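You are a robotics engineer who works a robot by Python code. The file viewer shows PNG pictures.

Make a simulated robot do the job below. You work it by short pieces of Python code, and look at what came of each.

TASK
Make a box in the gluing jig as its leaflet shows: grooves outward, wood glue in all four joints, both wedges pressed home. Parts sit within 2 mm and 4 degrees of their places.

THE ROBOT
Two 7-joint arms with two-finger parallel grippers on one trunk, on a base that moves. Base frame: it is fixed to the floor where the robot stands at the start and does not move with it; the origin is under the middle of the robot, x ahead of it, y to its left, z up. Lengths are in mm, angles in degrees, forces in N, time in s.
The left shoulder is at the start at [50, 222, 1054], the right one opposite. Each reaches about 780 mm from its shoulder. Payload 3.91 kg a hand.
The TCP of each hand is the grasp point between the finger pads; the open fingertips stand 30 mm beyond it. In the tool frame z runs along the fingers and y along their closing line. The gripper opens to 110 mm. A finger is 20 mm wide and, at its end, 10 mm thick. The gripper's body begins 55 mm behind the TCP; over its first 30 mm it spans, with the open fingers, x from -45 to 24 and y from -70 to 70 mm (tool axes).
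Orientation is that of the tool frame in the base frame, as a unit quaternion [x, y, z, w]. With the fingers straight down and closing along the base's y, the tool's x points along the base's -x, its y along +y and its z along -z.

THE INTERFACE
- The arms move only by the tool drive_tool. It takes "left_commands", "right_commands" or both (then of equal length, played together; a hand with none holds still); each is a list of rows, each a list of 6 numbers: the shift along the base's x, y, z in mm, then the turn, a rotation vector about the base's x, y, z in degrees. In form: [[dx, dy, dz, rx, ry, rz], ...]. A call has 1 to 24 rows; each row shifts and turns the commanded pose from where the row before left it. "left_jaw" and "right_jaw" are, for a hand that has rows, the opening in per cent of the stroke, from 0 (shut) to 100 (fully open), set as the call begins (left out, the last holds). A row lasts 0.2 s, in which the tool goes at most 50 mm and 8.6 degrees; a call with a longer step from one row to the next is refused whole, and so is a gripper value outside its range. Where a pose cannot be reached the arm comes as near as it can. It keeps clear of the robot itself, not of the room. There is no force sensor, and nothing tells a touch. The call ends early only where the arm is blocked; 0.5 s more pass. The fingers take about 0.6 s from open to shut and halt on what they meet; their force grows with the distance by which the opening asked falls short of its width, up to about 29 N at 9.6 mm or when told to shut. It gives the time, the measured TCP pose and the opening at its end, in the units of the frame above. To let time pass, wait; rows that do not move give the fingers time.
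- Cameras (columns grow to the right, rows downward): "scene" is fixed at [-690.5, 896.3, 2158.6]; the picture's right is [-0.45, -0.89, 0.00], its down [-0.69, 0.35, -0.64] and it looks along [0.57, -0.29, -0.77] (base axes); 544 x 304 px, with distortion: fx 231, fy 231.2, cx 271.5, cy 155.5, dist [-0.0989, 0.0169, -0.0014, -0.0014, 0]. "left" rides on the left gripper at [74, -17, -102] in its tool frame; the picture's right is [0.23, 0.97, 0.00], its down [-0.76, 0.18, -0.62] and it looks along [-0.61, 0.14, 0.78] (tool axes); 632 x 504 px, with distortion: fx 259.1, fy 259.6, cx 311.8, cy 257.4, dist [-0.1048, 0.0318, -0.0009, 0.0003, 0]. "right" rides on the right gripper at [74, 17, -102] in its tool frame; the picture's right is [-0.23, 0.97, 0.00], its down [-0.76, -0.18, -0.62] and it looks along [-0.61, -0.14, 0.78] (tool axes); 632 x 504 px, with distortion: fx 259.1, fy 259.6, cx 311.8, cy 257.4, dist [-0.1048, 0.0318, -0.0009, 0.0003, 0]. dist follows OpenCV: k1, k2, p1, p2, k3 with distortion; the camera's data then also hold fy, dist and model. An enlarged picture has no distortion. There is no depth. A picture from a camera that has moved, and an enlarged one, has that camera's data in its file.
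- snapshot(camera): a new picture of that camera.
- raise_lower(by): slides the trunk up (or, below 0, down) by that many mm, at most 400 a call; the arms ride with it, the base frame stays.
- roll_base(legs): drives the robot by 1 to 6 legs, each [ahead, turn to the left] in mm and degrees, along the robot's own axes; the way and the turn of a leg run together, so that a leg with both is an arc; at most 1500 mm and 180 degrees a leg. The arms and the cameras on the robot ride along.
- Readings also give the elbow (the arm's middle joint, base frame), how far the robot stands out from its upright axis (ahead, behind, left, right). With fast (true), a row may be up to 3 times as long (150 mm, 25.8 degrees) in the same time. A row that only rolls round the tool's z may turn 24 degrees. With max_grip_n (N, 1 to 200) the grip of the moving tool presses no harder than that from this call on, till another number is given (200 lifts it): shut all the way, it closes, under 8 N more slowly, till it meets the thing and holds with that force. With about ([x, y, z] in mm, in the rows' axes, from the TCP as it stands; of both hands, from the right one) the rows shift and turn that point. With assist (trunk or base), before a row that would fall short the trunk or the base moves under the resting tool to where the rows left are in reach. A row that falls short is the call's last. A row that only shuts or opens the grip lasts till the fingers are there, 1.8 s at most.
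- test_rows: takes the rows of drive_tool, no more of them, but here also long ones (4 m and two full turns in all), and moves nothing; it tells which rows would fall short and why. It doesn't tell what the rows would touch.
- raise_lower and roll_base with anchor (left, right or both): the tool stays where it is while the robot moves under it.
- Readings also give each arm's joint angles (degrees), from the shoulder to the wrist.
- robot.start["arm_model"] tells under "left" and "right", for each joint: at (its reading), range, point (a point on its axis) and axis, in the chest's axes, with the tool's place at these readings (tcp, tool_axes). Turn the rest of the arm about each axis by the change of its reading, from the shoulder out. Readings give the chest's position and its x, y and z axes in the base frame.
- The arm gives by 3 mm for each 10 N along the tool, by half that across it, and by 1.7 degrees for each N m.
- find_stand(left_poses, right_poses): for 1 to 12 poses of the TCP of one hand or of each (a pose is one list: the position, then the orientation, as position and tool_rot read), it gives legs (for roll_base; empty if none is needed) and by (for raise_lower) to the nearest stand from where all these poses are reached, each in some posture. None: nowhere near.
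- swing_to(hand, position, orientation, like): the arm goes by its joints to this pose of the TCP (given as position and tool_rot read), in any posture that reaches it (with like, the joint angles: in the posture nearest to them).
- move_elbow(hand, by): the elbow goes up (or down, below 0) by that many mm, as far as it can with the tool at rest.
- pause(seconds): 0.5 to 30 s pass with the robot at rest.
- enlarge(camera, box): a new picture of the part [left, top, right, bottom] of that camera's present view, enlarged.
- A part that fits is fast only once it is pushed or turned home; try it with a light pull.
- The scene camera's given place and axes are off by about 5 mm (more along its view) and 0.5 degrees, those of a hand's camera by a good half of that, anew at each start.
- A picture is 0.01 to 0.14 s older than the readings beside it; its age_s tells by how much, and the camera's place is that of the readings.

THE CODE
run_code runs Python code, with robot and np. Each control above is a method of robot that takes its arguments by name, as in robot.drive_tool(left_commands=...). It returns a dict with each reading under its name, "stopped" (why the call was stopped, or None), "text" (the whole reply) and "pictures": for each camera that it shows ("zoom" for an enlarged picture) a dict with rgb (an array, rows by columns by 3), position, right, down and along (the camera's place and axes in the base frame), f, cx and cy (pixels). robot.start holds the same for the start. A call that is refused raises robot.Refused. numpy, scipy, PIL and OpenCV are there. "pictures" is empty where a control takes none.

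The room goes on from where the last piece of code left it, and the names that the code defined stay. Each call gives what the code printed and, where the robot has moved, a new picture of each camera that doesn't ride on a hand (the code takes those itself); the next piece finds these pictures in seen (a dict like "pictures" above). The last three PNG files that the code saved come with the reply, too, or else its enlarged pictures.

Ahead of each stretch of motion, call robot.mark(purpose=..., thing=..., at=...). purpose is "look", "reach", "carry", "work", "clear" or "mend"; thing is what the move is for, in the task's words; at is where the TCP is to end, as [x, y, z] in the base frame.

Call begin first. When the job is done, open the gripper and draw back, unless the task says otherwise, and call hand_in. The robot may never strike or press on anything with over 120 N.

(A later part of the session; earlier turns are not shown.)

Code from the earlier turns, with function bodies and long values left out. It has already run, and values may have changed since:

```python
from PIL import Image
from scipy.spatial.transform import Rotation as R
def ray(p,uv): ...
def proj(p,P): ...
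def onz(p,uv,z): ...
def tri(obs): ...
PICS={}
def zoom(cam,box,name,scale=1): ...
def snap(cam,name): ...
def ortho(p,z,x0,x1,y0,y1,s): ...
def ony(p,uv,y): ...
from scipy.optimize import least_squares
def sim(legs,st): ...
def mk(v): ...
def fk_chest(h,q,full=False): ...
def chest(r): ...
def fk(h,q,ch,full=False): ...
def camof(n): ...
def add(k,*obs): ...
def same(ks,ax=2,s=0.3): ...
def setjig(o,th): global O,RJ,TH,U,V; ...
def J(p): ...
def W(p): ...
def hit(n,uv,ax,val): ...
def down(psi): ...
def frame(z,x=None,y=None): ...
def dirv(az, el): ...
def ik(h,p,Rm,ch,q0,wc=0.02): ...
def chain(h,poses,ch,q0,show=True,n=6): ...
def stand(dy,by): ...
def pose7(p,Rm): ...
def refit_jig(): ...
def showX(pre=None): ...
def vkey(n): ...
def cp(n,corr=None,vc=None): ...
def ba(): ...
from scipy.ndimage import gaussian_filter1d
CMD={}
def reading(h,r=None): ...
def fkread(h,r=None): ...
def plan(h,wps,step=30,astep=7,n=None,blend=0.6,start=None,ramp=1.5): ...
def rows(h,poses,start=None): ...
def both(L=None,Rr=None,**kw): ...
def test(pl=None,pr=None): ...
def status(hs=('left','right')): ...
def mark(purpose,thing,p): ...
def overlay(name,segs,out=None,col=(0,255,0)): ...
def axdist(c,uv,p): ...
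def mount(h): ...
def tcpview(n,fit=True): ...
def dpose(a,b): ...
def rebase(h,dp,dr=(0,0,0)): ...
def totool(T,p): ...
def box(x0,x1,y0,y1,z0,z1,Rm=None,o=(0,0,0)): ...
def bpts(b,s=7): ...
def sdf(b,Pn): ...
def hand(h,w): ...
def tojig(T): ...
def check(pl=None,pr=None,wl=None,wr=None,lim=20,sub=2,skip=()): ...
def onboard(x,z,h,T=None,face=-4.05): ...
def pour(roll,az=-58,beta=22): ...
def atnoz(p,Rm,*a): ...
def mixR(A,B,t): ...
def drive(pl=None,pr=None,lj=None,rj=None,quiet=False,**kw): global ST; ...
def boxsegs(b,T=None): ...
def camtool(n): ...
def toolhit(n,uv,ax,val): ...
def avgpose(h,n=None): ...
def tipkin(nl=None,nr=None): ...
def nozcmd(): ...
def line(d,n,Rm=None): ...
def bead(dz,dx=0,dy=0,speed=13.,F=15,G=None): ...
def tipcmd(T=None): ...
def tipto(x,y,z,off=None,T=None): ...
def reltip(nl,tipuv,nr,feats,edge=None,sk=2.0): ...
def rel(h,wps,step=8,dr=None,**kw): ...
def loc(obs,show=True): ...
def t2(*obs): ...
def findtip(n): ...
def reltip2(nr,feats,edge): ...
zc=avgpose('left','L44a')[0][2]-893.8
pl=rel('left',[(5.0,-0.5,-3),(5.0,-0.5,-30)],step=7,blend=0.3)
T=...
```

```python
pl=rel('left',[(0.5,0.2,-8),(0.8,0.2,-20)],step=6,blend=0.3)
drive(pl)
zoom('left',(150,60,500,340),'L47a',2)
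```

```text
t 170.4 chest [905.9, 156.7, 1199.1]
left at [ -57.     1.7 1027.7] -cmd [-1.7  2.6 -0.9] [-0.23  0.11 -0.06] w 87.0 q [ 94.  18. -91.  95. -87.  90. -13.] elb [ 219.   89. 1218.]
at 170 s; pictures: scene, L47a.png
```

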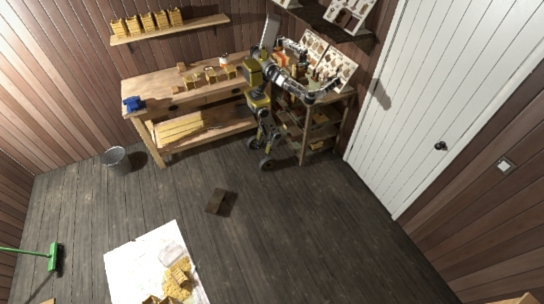

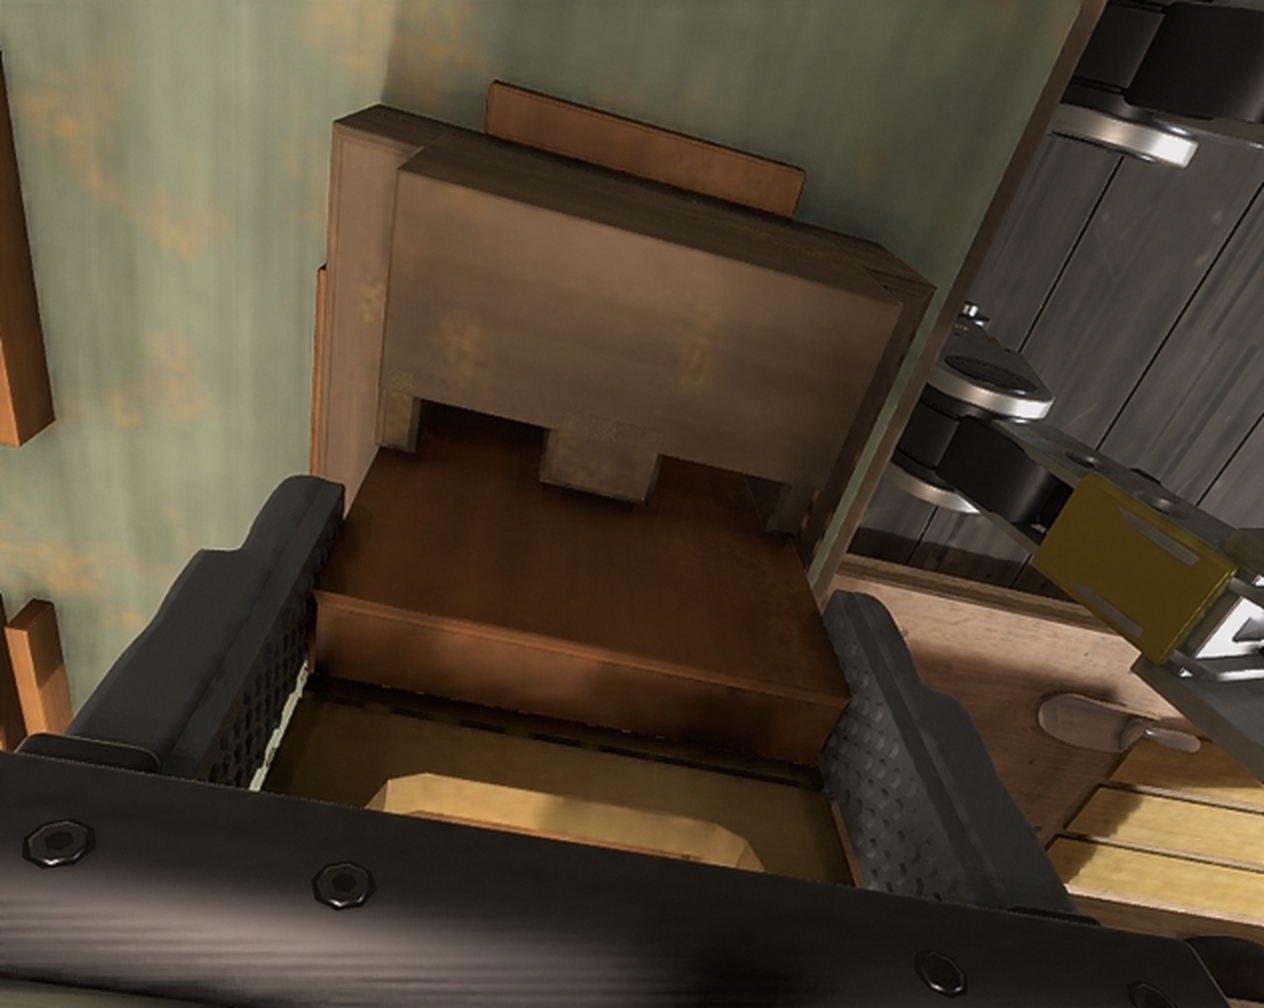

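```python
T=loc([('L47a','wb_b-',(399,168)),('L47a','wb_f-',(900,303)),('L47a',(-109.4,-61.4,939.3),(333,122)),('L47a','rail_f-',(936,289)),('L47a',(-109.4,-61.4,894),(377,104)),('L47a','base_f-',(879,244))])
print(T[0].round(1),np.round(T[1],3))
for uv in [(316,590),(849,700)]:
    q=toolhit('L47a',uv,2,zc-94.5);print(q.round(1),(T[0]+T[1]@q).round(1))
print(T[0]+T[1]@np.array([4.6,0,99.6]))
for uv in [(378,447),(415,452),(539,481),(644,502),(765,528),(799,536)]: print(hit('L47a',uv,2,970.4))
```

```text
loc max res mm 0.51 tcp [ -56.     0.2 1028.6] -cmd [-0.7  1.1  0. ] [-0.1  -0.04  0.06]
[ -56.     0.2 1028.6] [[-1.    -0.001  0.001]
 [-0.001  1.    -0.002]
 [-0.001 -0.002 -1.   ]]
[  5.8 -42.5   5.1] [ -61.7  -42.3 1023.6]
[ 4.7 42.5  5.1] [ -60.8   42.7 1023.4]
[-60.57423522   0.04112602 929.0235933 ]
[-62.3 -43.3 970.4]
[-62.9 -36.1 970.4]
[-62.6 -11.3 970.4]
[-63.1  10.3 970.4]
[-63.4  36.3 970.4]
[-63.3  43.8 970.4]
at 170 s; pictures: none, as the robot has not moved
```

```python
pl=rel('left',[(1.0,0,-3),(1.2,0,-18)],step=4.5,blend=0.3)
drive(pl)
zoom('left',(150,60,500,340),'L48a',2)
zoom('right',(20,40,250,224),'R48b',2)
```

```text
t 171.8 chest [904.3, 159.0, 1199.7]
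left at [ -56.4    1.  1020.9] -cmd [-2.2  1.9 10.3] [-0.35  0.11 -0.06] w 87.0 q [ 93.  18. -91.  95. -88.  89. -14.] elb [ 219.   85. 1215.]
at 172 s; pictures: scene, L48a.png, R48b.png
```

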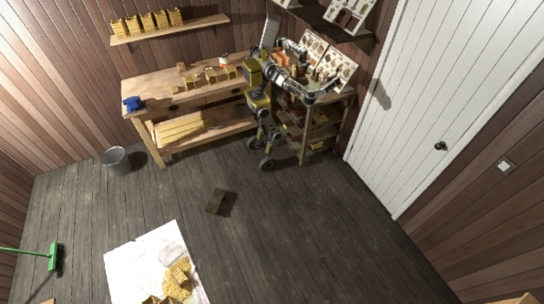

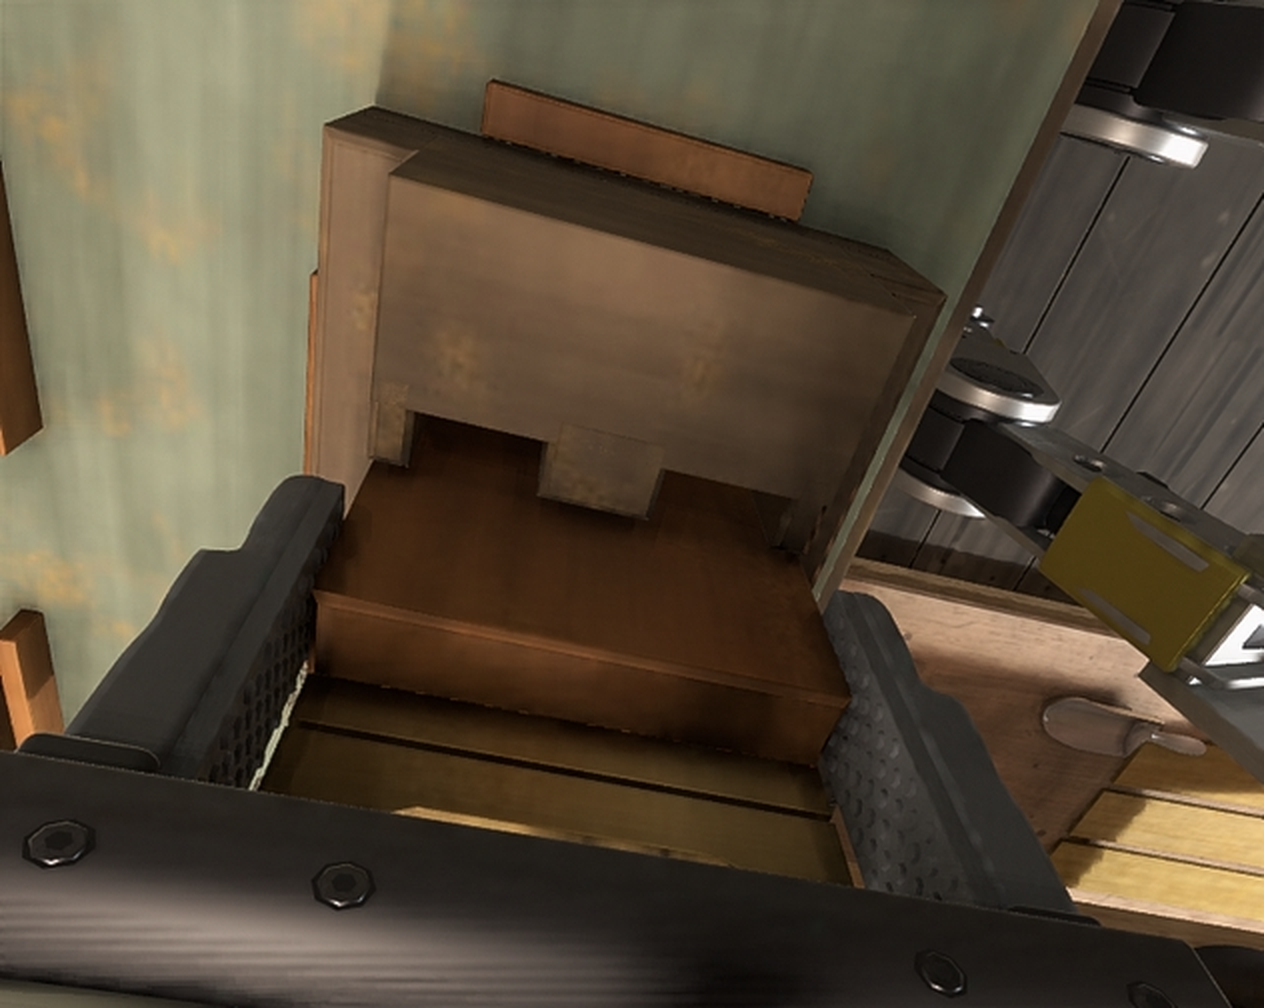

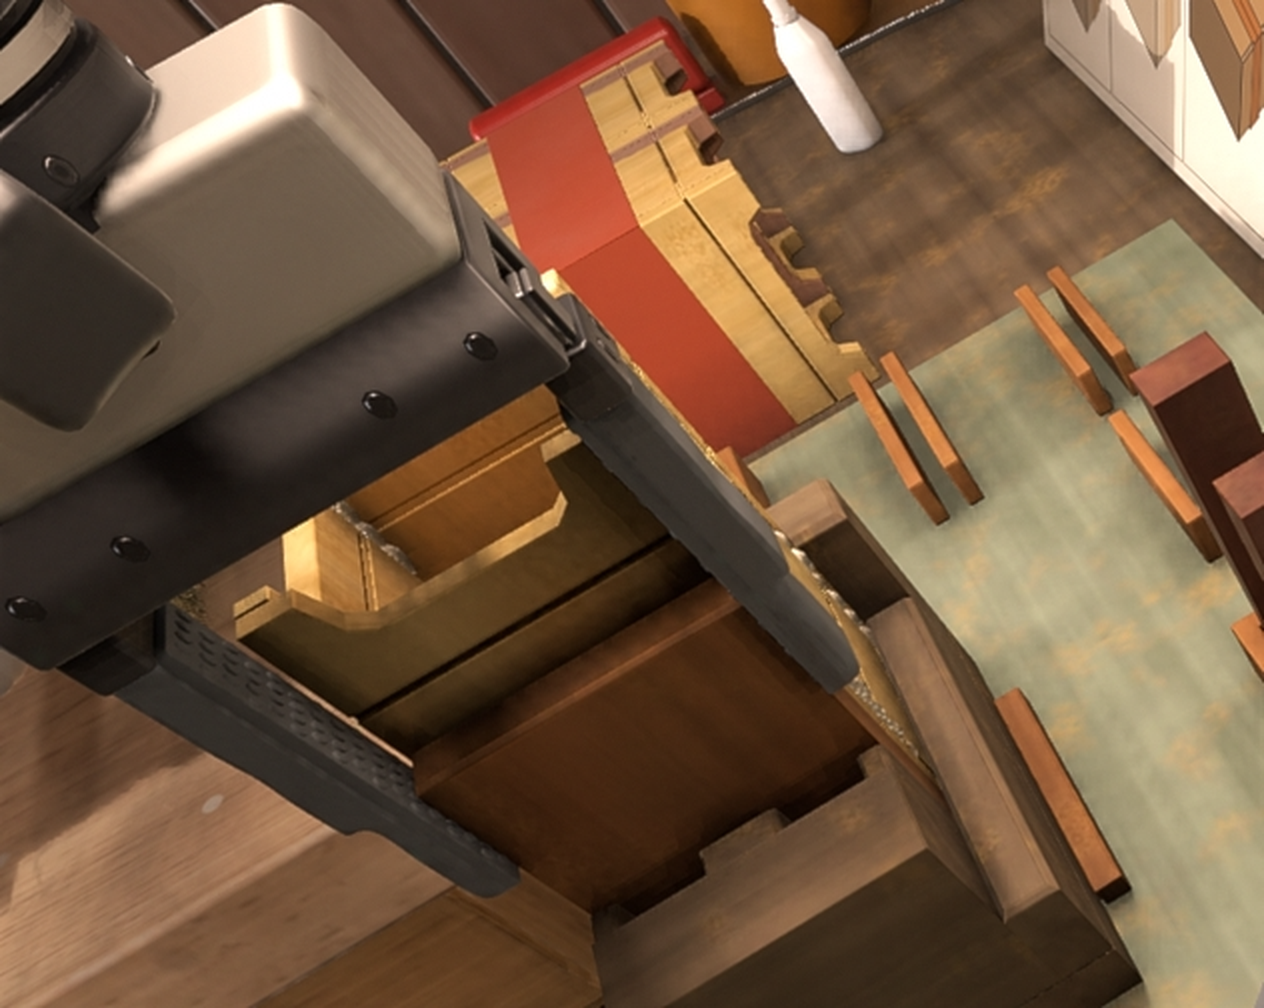

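```python
T=loc([('L48a','wb_b-',(390,175)),('L48a','wb_f-',(912,317)),('L48a',(-109.4,-61.4,939.3),(324,125)),('L48a','rail_f-',(946,298)),('L48a',(-109.4,-61.4,894),(373,107)),('L48a','base_f-',(887,249))])
print(T[0].round(1),np.round(T[1],3))
print(T[0]+T[1]@np.array([4.6,0,99.6]))
for uv in [(370,459),(409,466),(537,496),(648,519),(773,546),(806,555)]: print(hit('L48a',uv,2,970.4))
zoom('right',(330,85,430,195),'Rleaf1',2)
print([k for k in PICS])
import os;print(sorted(os.listdir('.'),key=os.path.getmtime)[:400]);print(os.getcwd())
```

```text
loc max res mm 0.38 tcp [ -56.4    0.5 1021.8] -cmd [-2.3  1.4 11.2] [-0.28 -0.19  0.11]
[ -56.4    0.5 1021.8] [[-1.    -0.002  0.003]
 [-0.002  1.    -0.005]
 [-0.003 -0.005 -1.   ]]
[-60.65423357   0.02542961 922.1466907 ]
[-62.7 -43.4 970.4]
[-63.  -36.1 970.4]
[-62.7 -11.3 970.4]
[-63.1  11.  970.4]
[-63.3  37.1 970.4]
[-62.9  44.3 970.4]
['s0', 'l0', 's1', 's2', 's3', 'r0', 'l1', 'l2', 'lf', 'l3', 'L1', 'R1', 'L1a', 'R1a', 'S1a', 'L1b', 'R1b', 'L1c', 'L1d', 'R1d', 'S1b', 'S1c', 'S1d', 'R2', 'R2a', 'R2b', 'R2c', 'R2d', 'L2a', 'R2e', 'L3', 'R3', 'L3a', 'L3b', 'R3a', 'R3b', 'R3c', 'L4', 'R4', 'L4a', 'R4a', 'R4b', 'L5', 'R5', 'S5', 'L5a', 'R5a', 'L6a', 'R6a', 'L7a', 'R7a', 'L8a', 'R8a', 'L9a', 'R9a', 'L9b', 'L9c', 'S9', 'L10b', 'R10a', 'L11a', 'R11a', 'L12a', 'R12a', 'R13a', 'L14', 'R14', 'L14a', 'L14b', 'R14a', 'L15b', 'L16b', 'L17b', 'R17a', 'L18a', 'L19a', 'L19', 'L20a', 'R20a', 'L20', 'L21a', 'R21a', 'L22a', 'R22a', 'L22b', 'R22b', 'L23a', 'L24', 'R24a', 'L25a', 'L26a', 'R26a', 'L27a', 'R27a', 'L28a', 'R28a', 'R29a', 'L29a', 'L30a', 'R30', 'L31a', 'L32a', 'R32a', 'L33a', 'L34a', 'R34a', 'R35a', 'R36a', 'L36a', 'R37a', 'R38a', 'L39', 'R39b', 'L39a', 'L40a', 'R40b', 'L41a', 'R41b', 'L41b', 'L42a', 'L43', 'R43', 'L43a', 'L44a',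 'L45a', 'R45a', 'L46', 'L46a', 'R46a', 'R46b', 'L46b', 'L47a', 'L48a', 'R48b', 'Rleaf1']
['now.json', 'printed.txt', 'left.png', 'right.png', 'z1.png', 'z2.png', 'z3.png', 's0.png', 'l0.png', 's1.png', 's2.png', 's3.png', 'o.png', 'r0.png', 'l1.png', 'l2.png', 'lf.png', 'l3.png', 'L1.png', 'R1.png', 'L1a.png', 'R1a.png', 'S1a.png', 'L1b.png', 'R1b.png', 'L1c.png', 'L1d.png', 'R1d.png', 'S1b.png', 'S1c.png', 'S1d.png', 'R2.png', 'R2a.png', 'R2b.png', 'R2c.png', 'R2d.png', 'L2a.png', 'R2e.png', 'L3.png', 'R3.png', 'L3a.png', 'L3b.png', 'R3a.png', 'R3b.png', 'R3c.png', 'L4.png', 'R4.png', 'L4a.png', 'R4a.png', 'R4b.png', 'L5.png', 'R5.png', 'S5.png', 'L5a.png', 'R5a.png', 'L6a.png', 'R6a.png', 'L7a.png', 'R7a.png', 'L8a.png', 'R8a.png', 'L9a.png', 'R9a.png', 'L9b.png', 'L9c.png', 'S9.png', 'L10b.png', 'R10a.png', 'L11a.png', 'R11a.png', 'L12a.png', 'R12a.png', 'R13a.png', 'L14.png', 'R14.png', 'L14a.png', 'L14b.png', 'R14a.png', 'L15b.png', 'L16b.png', 'L17b.png', 'R17a.png', 'L18a.png', 'L19a.png', 'L19.png', 'L20a.png', 'R20a.png', 'L20.png', 'L21a.png', 'R21a.png', 'L22a.png', 'R22a.png', 'L22b.png', 'R22b.png', 'L23a.png', 'L24.png', 'R24a.png', 'L25a.png', 'L26a.png', 'R26a.png', 'L27a.png', 'R27a.png', 'L28a.png', 'R28a.png', 'R29a.png', 'L29a.png', 'L30a.png', 'R30.png', 'L31a.png', 'L32a.png', 'R32a.png', 'L33a.png', 'L34a.png', 'R34a.png', 'R35a.png', 'R36a.png', 'L36a.png', 'R37a.png', 'R38a.png', 'L39.png', 'R39b.png', 'L39a.png', 'L40a.png', 'R40b.png', 'L41a.png', 'R41b.png', 'L41b.png', 'L42a.png', 'L43.png', 'R43.png', 'L43a.png', 'L44a.png', 'L45a.png', 'R45a.png', 'L46.png', 'L46a.png', 'R46a.png', 'R46b.png', 'L46b.png', 'L47a.png', 'L48a.png', 'R48b.png', '.new', '.shown', '.mark', 'pics', '.link', 'Rleaf1.png']
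/workdir/runs/start0
at 172 s; pictures: Rleaf1.png
```

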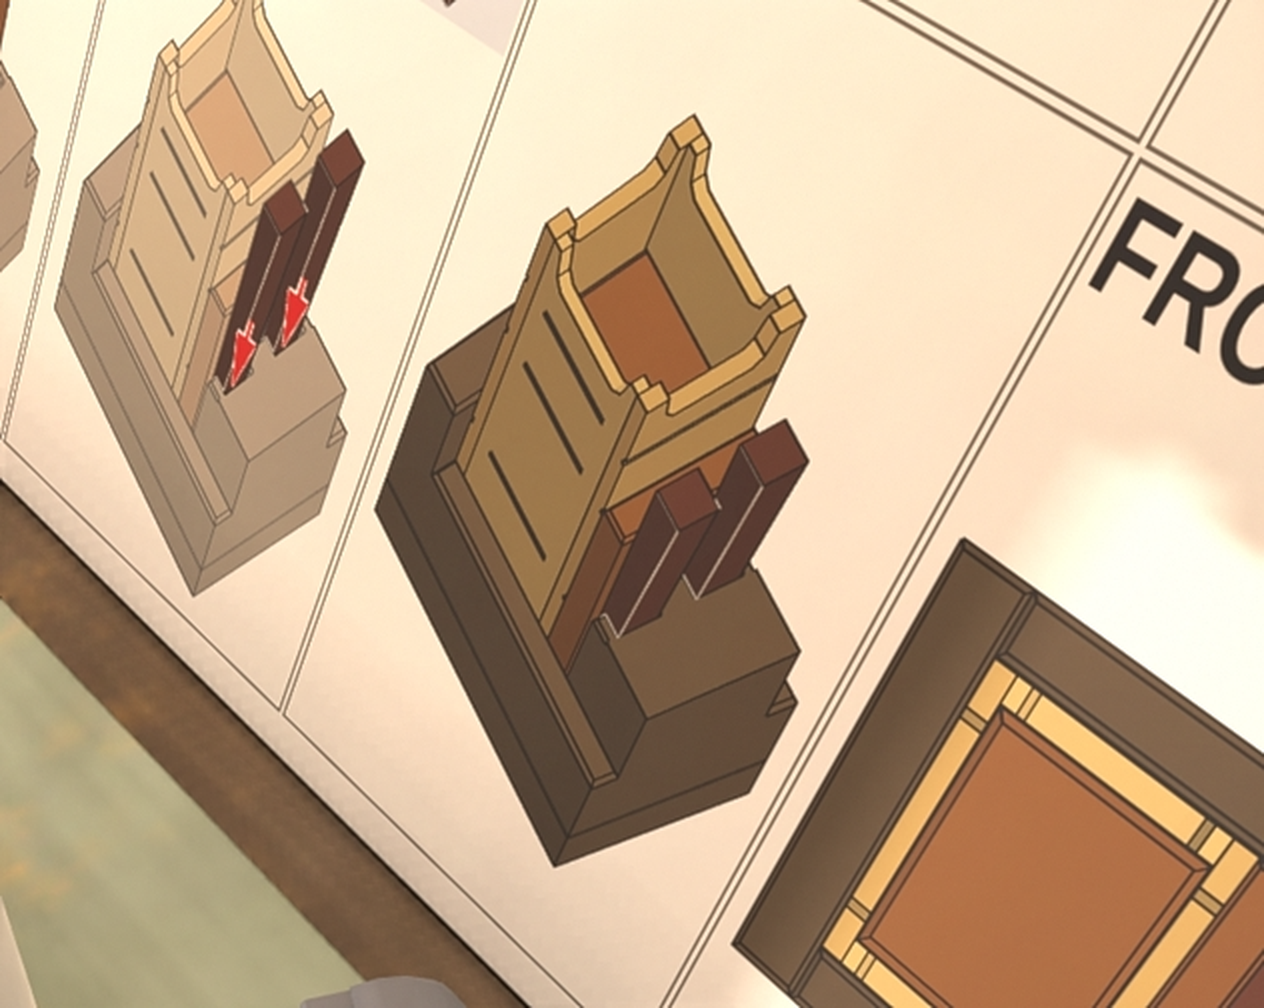

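```python
P3=np.array([(-109.4,61.4,894),(-109.4,-61.4,894),(69.2,61.5,894),(69.6,61.4,969.5),(-109.5,44.4,970.4),(-109.5,-44.4,970.4),(-109.4,61.4,939.3),(-44,43.7,1050),(-44,-43.7,1050),(44,43.7,1050),(44,-43.7,1050)],float)
U2=np.array([(555,866),(749,793),(376,510),(428,366),(647,719),(800,651),(593,779),(648,412),(805,316),(548,220),(695,115)],float)
c0=P3.mean(0)
def pj(m,P):
    M=np.r_[m,1].reshape(3,4);q=np.c_[(np.atleast_2d(P)-c0)/100,np.ones(len(np.atleast_2d(P)))]@M.T;return q[:,:2]/q[:,2:]
A_=np.linalg.lstsq(np.c_[(P3-c0)/100,np.ones(len(P3))],U2,rcond=None)[0].T
s=least_squares(lambda m:(pj(m,P3)-U2).ravel(),np.r_[A_.ravel(),0,0,0]);print(np.round(s.fun,1));mL=s.x
def solve(uv,fix):
    free=[i for i in range(3) if i not in fix]
    def f(x):
        p=np.zeros(3)
        for i in fix:p[i]=fix[i]
        p[free]=x;return (pj(mL,p)-uv).ravel()
    r=least_squares(f,np.array([-50,0,1000.])[free]);p=np.zeros(3)
    for i in fix:p[i]=fix[i]
    p[free]=r.x;return p.round(1),np.round(r.fun,1)
print('caul',solve((609,510),{1:43.7}),solve((626,539),{1:43.7}),solve((756,431),{1:-43.7}))
for uv,v in [((656,492),35.8),((700,470),11.8),((717,506),11.8),((675,532),35.8),((744,447),-11.8),((787,420),-35.8),((808,460),-35.8),((763,485),-11.8)]: print('w',solve(uv,{1:v}))
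print('groove',solve((624,463),{1:43.7}), 'caul at rail',solve((551,649),{1:43.7}))
```

```text
[ 0.1 -2.4 -0.1  0.  -0.1  1.7  1.1 -2.9 -0.3 -2.9 -0.1 -0.2 -0.3  5.4  0.2 -1.3  1.2  1.2 -0.8  2.1 -0.9 -0.7]
caul (array([ -46. ,   43.7, 1005.7]), array([ 0., -0.])) (array([ -60.4,   43.7, 1006.5]), array([0., 0.])) (array([ -45.5,  -43.7, 1003.7]), array([0., 0.]))
w (array([ -60. ,   35.8, 1025.2]), array([ 0., -0.]))
w (array([ -61.5,   11.8, 1026.6]), array([ 0., -0.]))
w (array([ -76.7,   11.8, 1025.6]), array([ 0., -0.]))
w (array([ -77.3,   35.8, 1024.1]), array([0., 0.]))
w (array([ -62.4,  -11.8, 1027.5]), array([ 0., -0.]))
w (array([ -61.1,  -35.8, 1027.4]), array([ 0., -0.]))
w (array([ -78. ,  -35.8, 1027.1]), array([ 0., -0.]))
w (array([ -78.4,  -11.8, 1026.9]), array([0., 0.]))
groove (array([ -43.4,   43.7, 1025.3]), array([ 0., -0.])) caul at rail (array([-47.5,  43.7, 937.1]), array([ 0., -0.]))
at 172 s; pictures: none, as the robot has not moved
```

View /workdir/runs/start0/L43a.png

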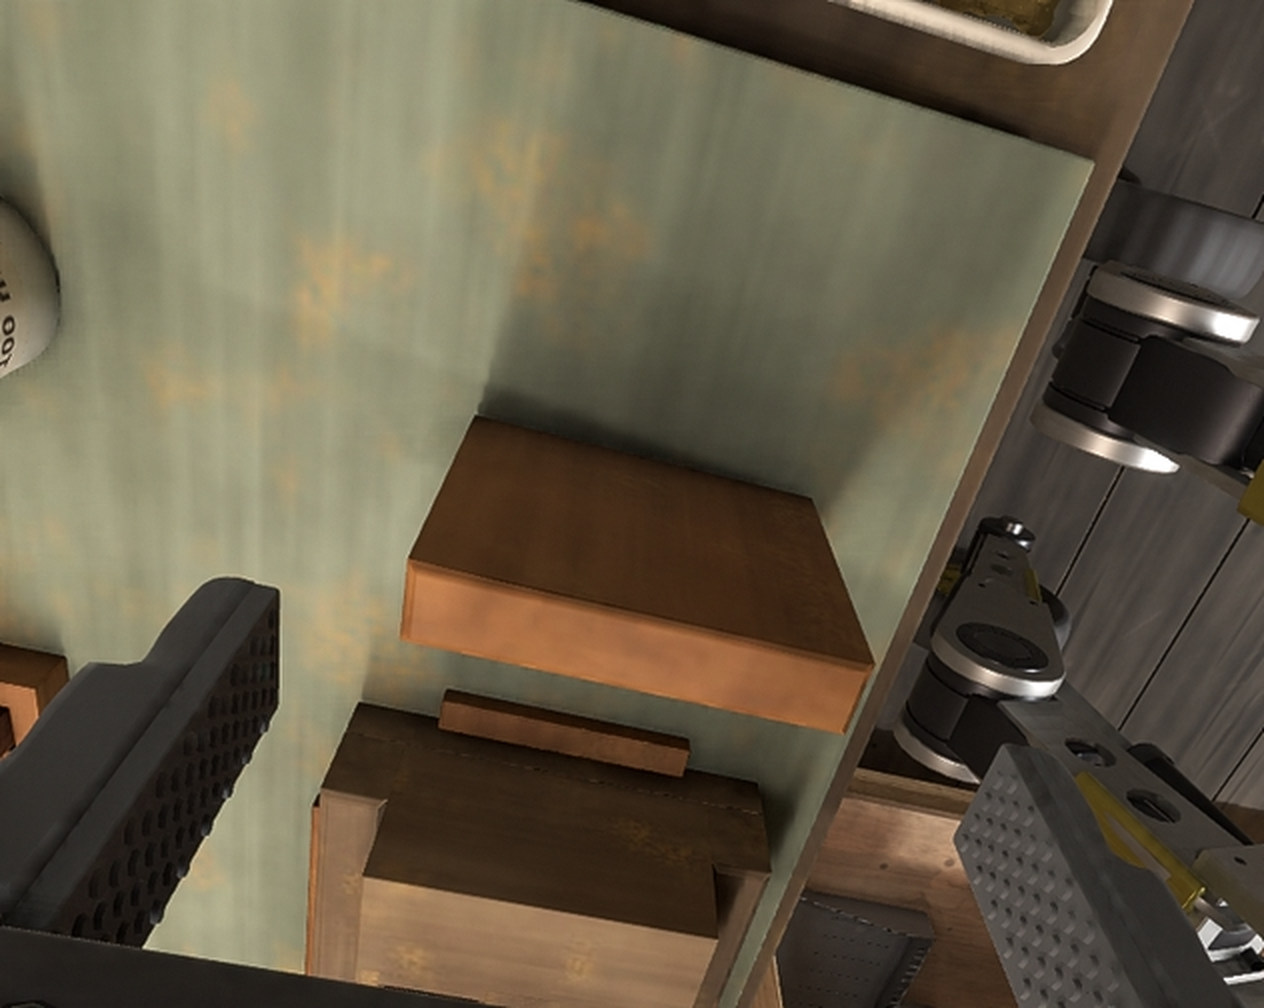

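View /workdir/runs/start0/L41b.png

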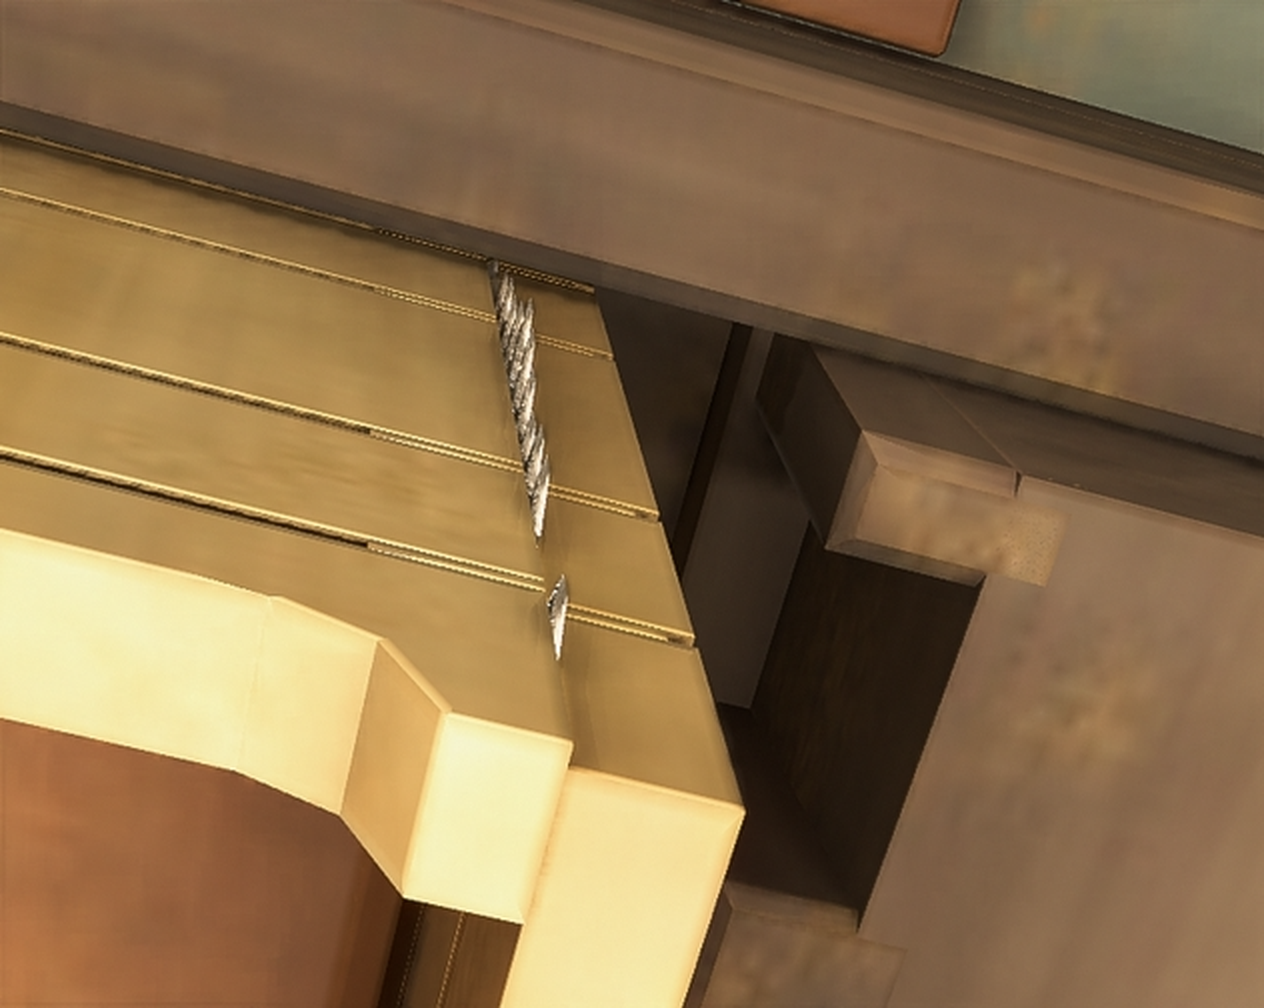

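View /workdir/runs/start0/L42a.png

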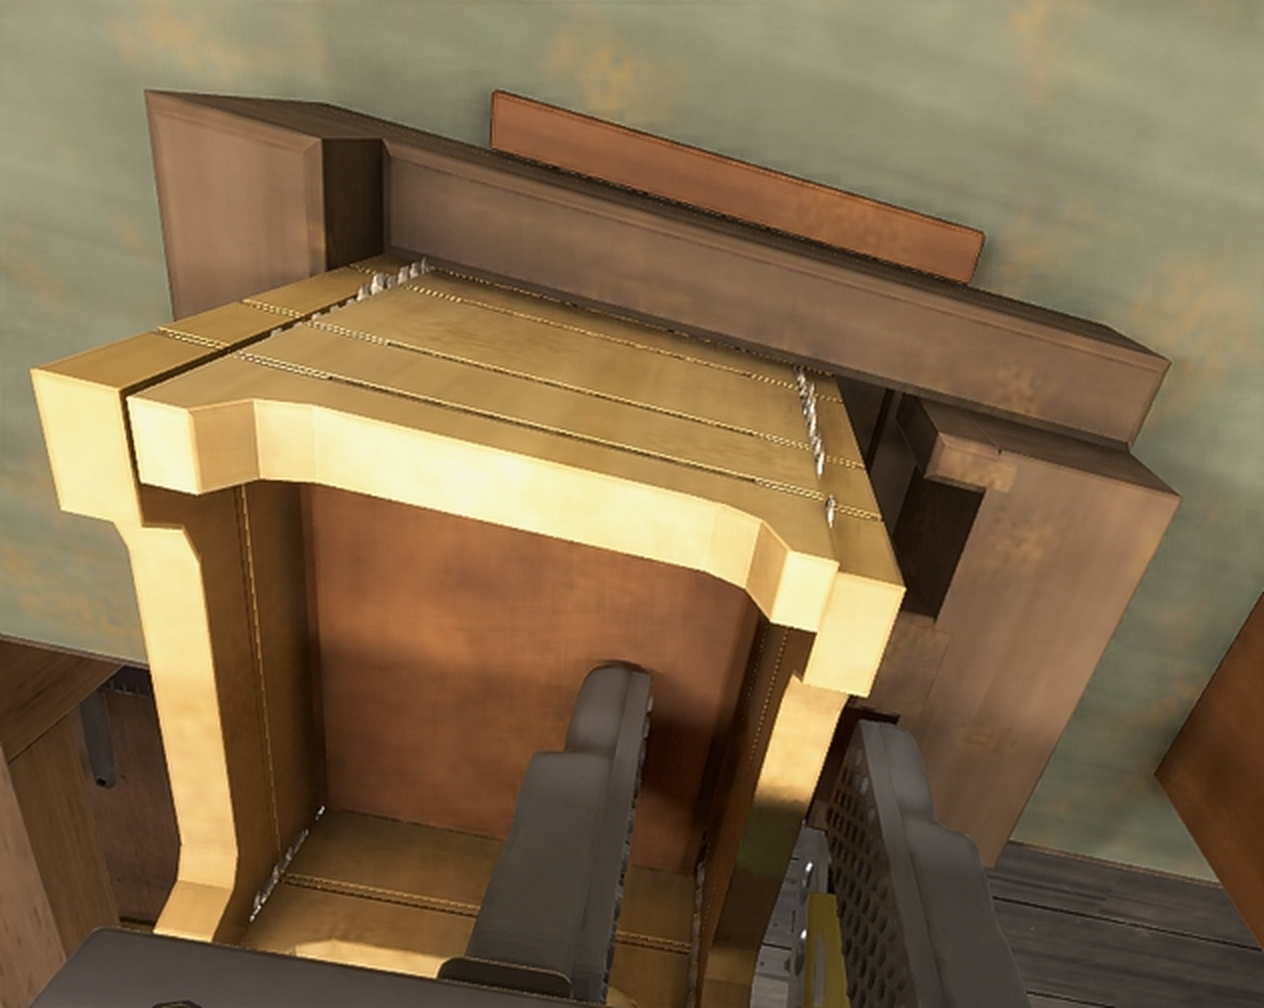

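```python
mark('mend','caul',(-55,-1,1010.5))
p0,R0=tojig(CMD['left'])
R1=R.from_rotvec([0,-1.4,0],degrees=True).as_matrix()@R0
pl=plan('left',[(p0+[-0.3,0,12],R1)],step=6)+[]
pl2=plan('left',[(p0+[-0.3,0,5],R1)],step=3,start=pl[-1])
drive(pl+[pl[-1]]+pl2)
zoom('left',(150,60,500,340),'L49a',2)
```

```text
t 173.7 chest [904.6, 156.4, 1199.0]
left at [ -56.5    1.  1021. ] -cmd [-2.   1.9  5.4] [-0.33  0.71 -0.07] w 87.0 q [ 93.  18. -92.  95. -88.  90. -13.] elb [ 218.   85. 1216.]
at 174 s; pictures: scene, L49a.png
```

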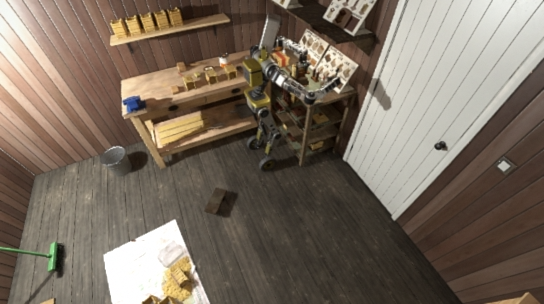

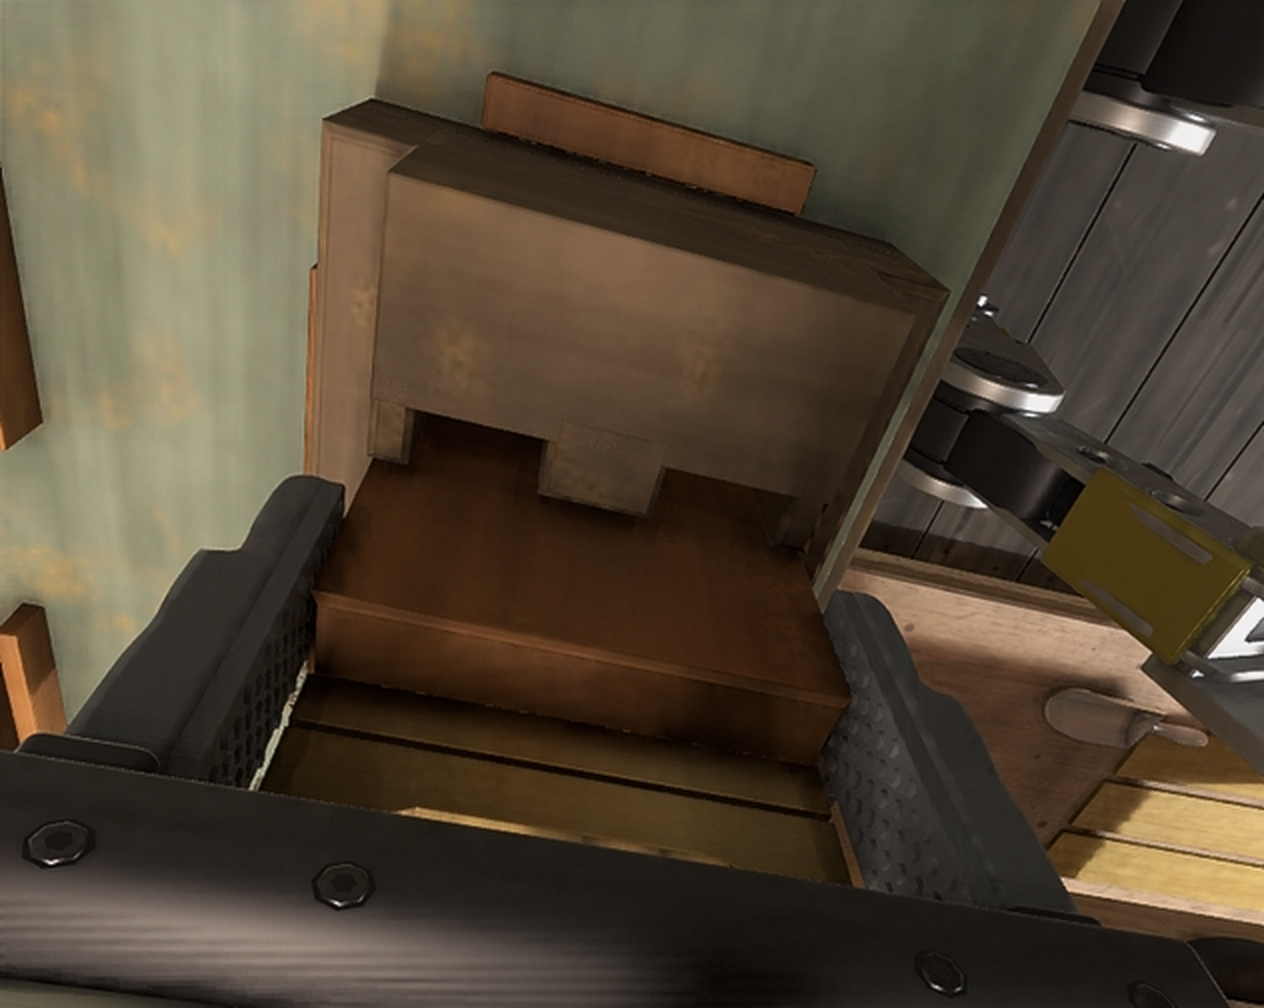

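```python
T=loc([('L49a','wb_b-',(388,172)),('L49a','wb_f-',(913,313)),('L49a',(-109.4,-61.4,939.3),(323,119)),('L49a','rail_f-',(949,292)),('L49a',(-109.4,-61.4,894),(371,99)),('L49a','base_f-',(890,241))])
print(T[0].round(1),np.round(T[1],3))
print(T[0]+T[1]@np.array([4.6,0,99.6]))
zoom('right',(130,130,200,200),'R49b',2)
zoom('left',(240,150,400,280),'L49b',2)
Image.fromarray((255*(PICS['L49b']['rgb']/255.)**0.55).astype(np.uint8)).save('o.png')
```

```text
loc max res mm 0.35 tcp [ -56.4    0.5 1021.9] -cmd [-2.   1.4  6.3] [-0.21  0.49 -0.06]
[ -56.4    0.5 1021.9] [[-1.     0.001  0.016]
 [ 0.001  1.    -0.004]
 [-0.016 -0.004 -1.   ]]
[-59.40485465   0.13921899 922.26047523]
at 174 s; pictures: R49b.png, L49b.png, o.png
```

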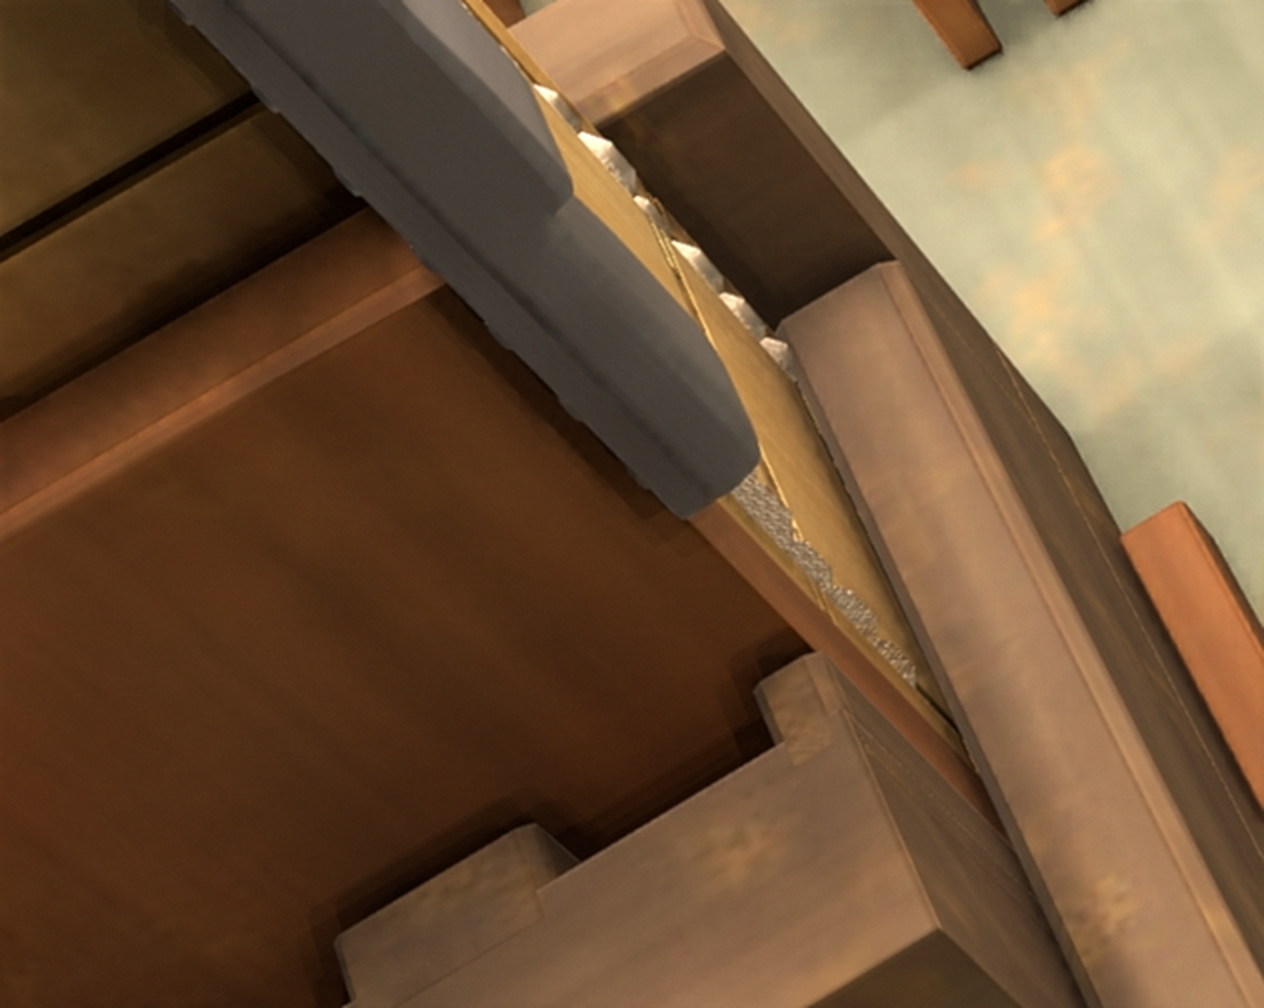

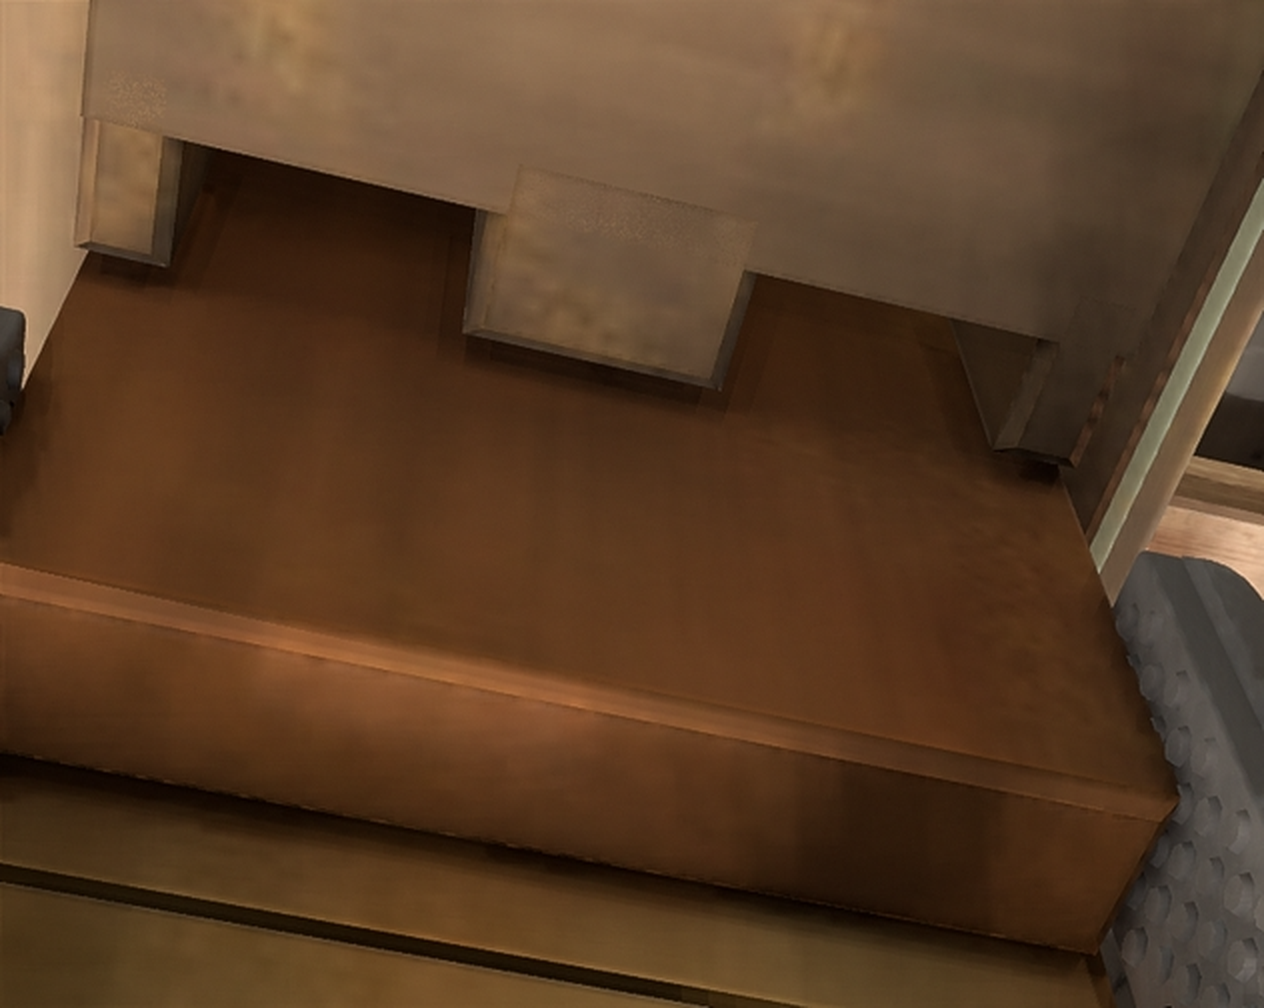

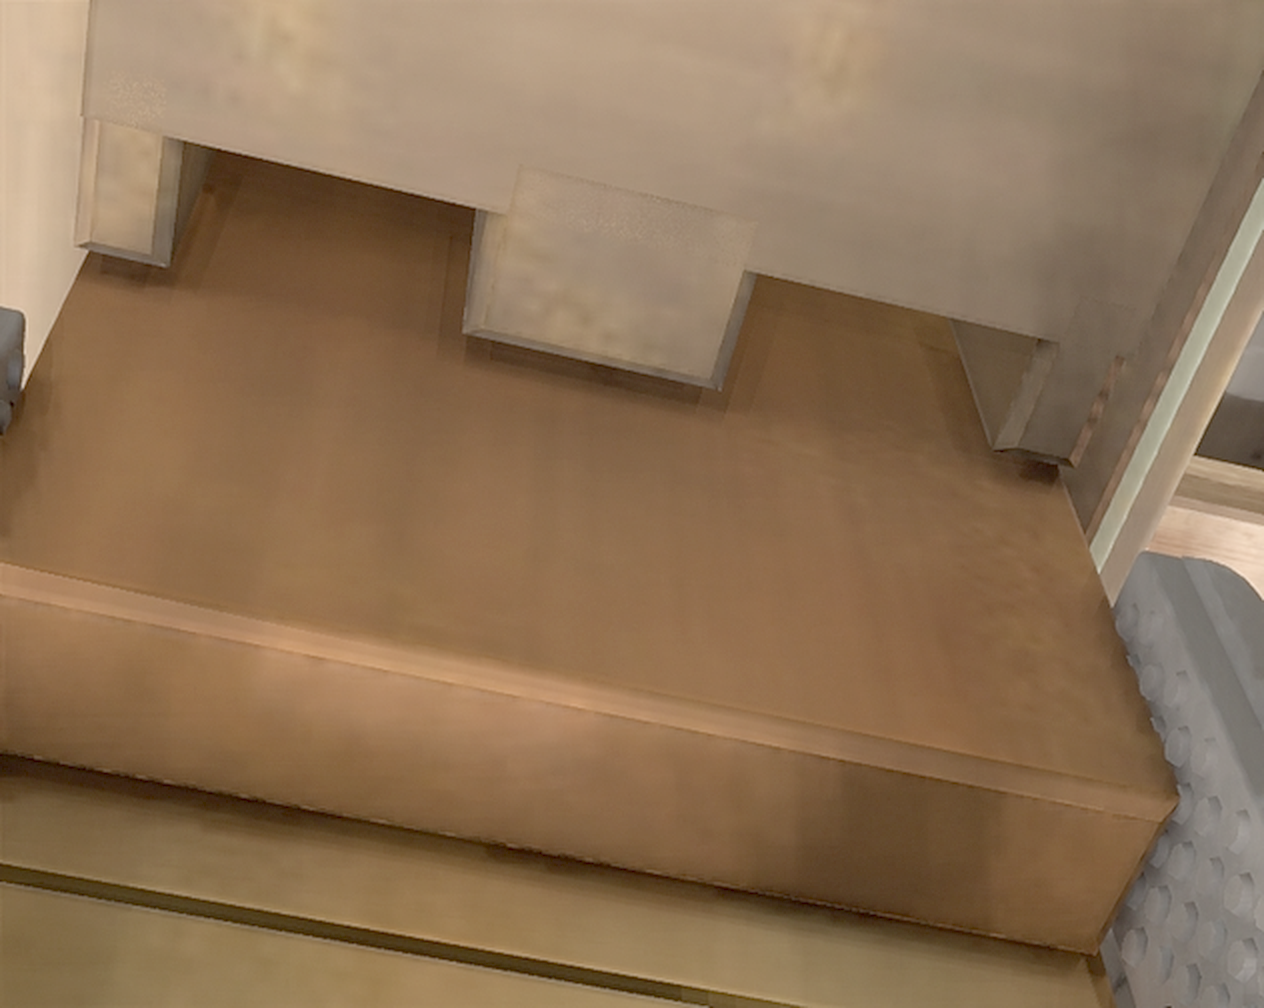

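```python
from scipy.ndimage import map_coordinates
def edge(n,a,b,w=6,m=12):
    im=PICS[n]['rgb'].astype(float);a=np.array(a,float);b=np.array(b,float);d=(b-a)/np.linalg.norm(b-a);nn=np.array([-d[1],d[0]])
    s=np.arange(-w,w+.01,.25);out=[]
    for t in np.linspace(0,1,m):
        c=a+(b-a)*t;prof=0
        for k in (-3,-1.5,0,1.5,3):
            Pp=c+d*k+s[:,None]*nn;prof=prof+np.c_[[map_coordinates(im[...,ch],[Pp[:,1],Pp[:,0]],order=1) for ch in range(3)]].T
        g=np.linalg.norm(np.gradient(gaussian_filter1d(prof,3,axis=0),axis=0),axis=1);out.append((t,s[g.argmax()]))
    out=np.array(out);f=np.polyfit(out[:,0],out[:,1],1);r=out[:,1]-np.polyval(f,out[:,0]);ok=np.abs(r)<max(.5,2*np.median(np.abs(r)));f=np.polyfit(out[ok,0],out[ok,1],1)
    return a+nn*f[1],b+nn*(f[0]+f[1]),np.std((out[:,1]-np.polyval(f,out[:,0]))[ok])
for n in ['L46a','L47a','L48a','L49a']:
    e1=edge(n,(367,467),(348,505));e2=edge(n,(806,566),(819,604))
    print(n,np.round(e1[0],1),np.round(e1[1],1),round(e1[2],2),np.round(e2[0],1),np.round(e2[1],1),round(e2[2],2))
    print('  ',[toolhit(n,e,1,-43.3).round(1) for e in e1[:2]],[toolhit(n,e,1,44.2).round(1) for e in e2[:2]])
for uv in [(733,323),(673,560),(752,327),(690,560)]: print(uv,hit('L41b',uv,2,911),hit('L41b',uv,2,923.5),hit('L41b',uv,2,922))
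for uv in [(755,400),(810,520),(750,708)]: print(uv,hit('L41b',uv,2,923.5))
print(J(cp('L41b')['position']))
```

```text
L46a [368.6 467.8] [350. 506.] 0.07 [802.3 567.3] [816.9 604.7] 0.07
   [array([  6.2, -43.3,  48.4]), array([  6.2, -43.3,  32.2])] [array([ 4. , 44.2, 50.7]), array([ 4. , 44.2, 36.3])]
L47a [368.5 467.8] [350.1 506. ] 0.15 [804.5 566.5] [816. 605.] 1.73
   [array([  6.3, -43.3,  48.3]), array([  6.2, -43.3,  32.3])] [array([ 4.7, 44.2, 49.8]), array([ 3.7, 44.2, 36.6])]
L48a [368.7 467.8] [350.1 506. ] 0.12 [803.7 566.8] [817.4 604.6] 1.34
   [array([  6.2, -43.3,  48.5]), array([  6.1, -43.3,  32.3])] [array([ 4.5, 44.2, 50.1]), array([ 4.1, 44.2, 36.2])]
L49a [367.9 467.4] [349.4 505.7] 0.16 [804.6 566.5] [817.9 604.4] 0.89
   [array([  6.7, -43.3,  47.6]), array([  6.5, -43.3,  31.6])] [array([ 4.8, 44.2, 49.8]), array([ 4.2, 44.2, 36. ])]
(733, 323) [-60.7 -39.7 911. ] [-58.8 -41.6 923.5] [-59.  -41.3 922. ]
(673, 560) [-61.4 -19.3 911. ] [-59.4 -22.2 923.5] [-59.6 -21.8 922. ]
(752, 327) [-62.5 -39.8 911. ] [-60.4 -41.6 923.5] [-60.7 -41.4 922. ]
(690, 560) [-62.9 -19.6 911. ] [-60.9 -22.5 923.5] [-61.1 -22.2 922. ]
(755, 400) [-62.4 -36.3 923.5]
(810, 520) [-70.3 -28.2 923.5]
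(750, 708) [-70.2 -11.3 923.5]
[ -22.78854497  -76.45138076 1155.55084484]
at 174 s; pictures: none, as the robot has not moved
```

```python
def tl(a): return R.from_rotvec([0,-a,0],degrees=True).as_matrix()@down(180)
print(tojig(CMD['left'])[0])
a=plan('left',[((-57,-0.9,1025.0),tl(1.4))],n=3)
b=plan('left',[((-60,-0.9,1025.3),tl(3.2))],n=3,start=a[-1])
c=plan('left',[((-59.6,-0.9,1014.0),tl(3.0))],n=4,start=b[-1])
drive(a+b+c)
zoom('left',(150,60,500,340),'L50a',2)
```

```text
[ -54.425        -0.9        1015.60902003]
t 176.0 chest [905.9, 156.1, 1202.7]
left at [ -59.5    1.7 1020.1] -cmd [0.1 2.6 6.1] [-0.29 -0.1   0.04] w 87.0 q [ 94.  16. -93.  93. -88.  91. -13.] elb [ 207.   85. 1223.]
at 176 s; pictures: scene, L50a.png
```

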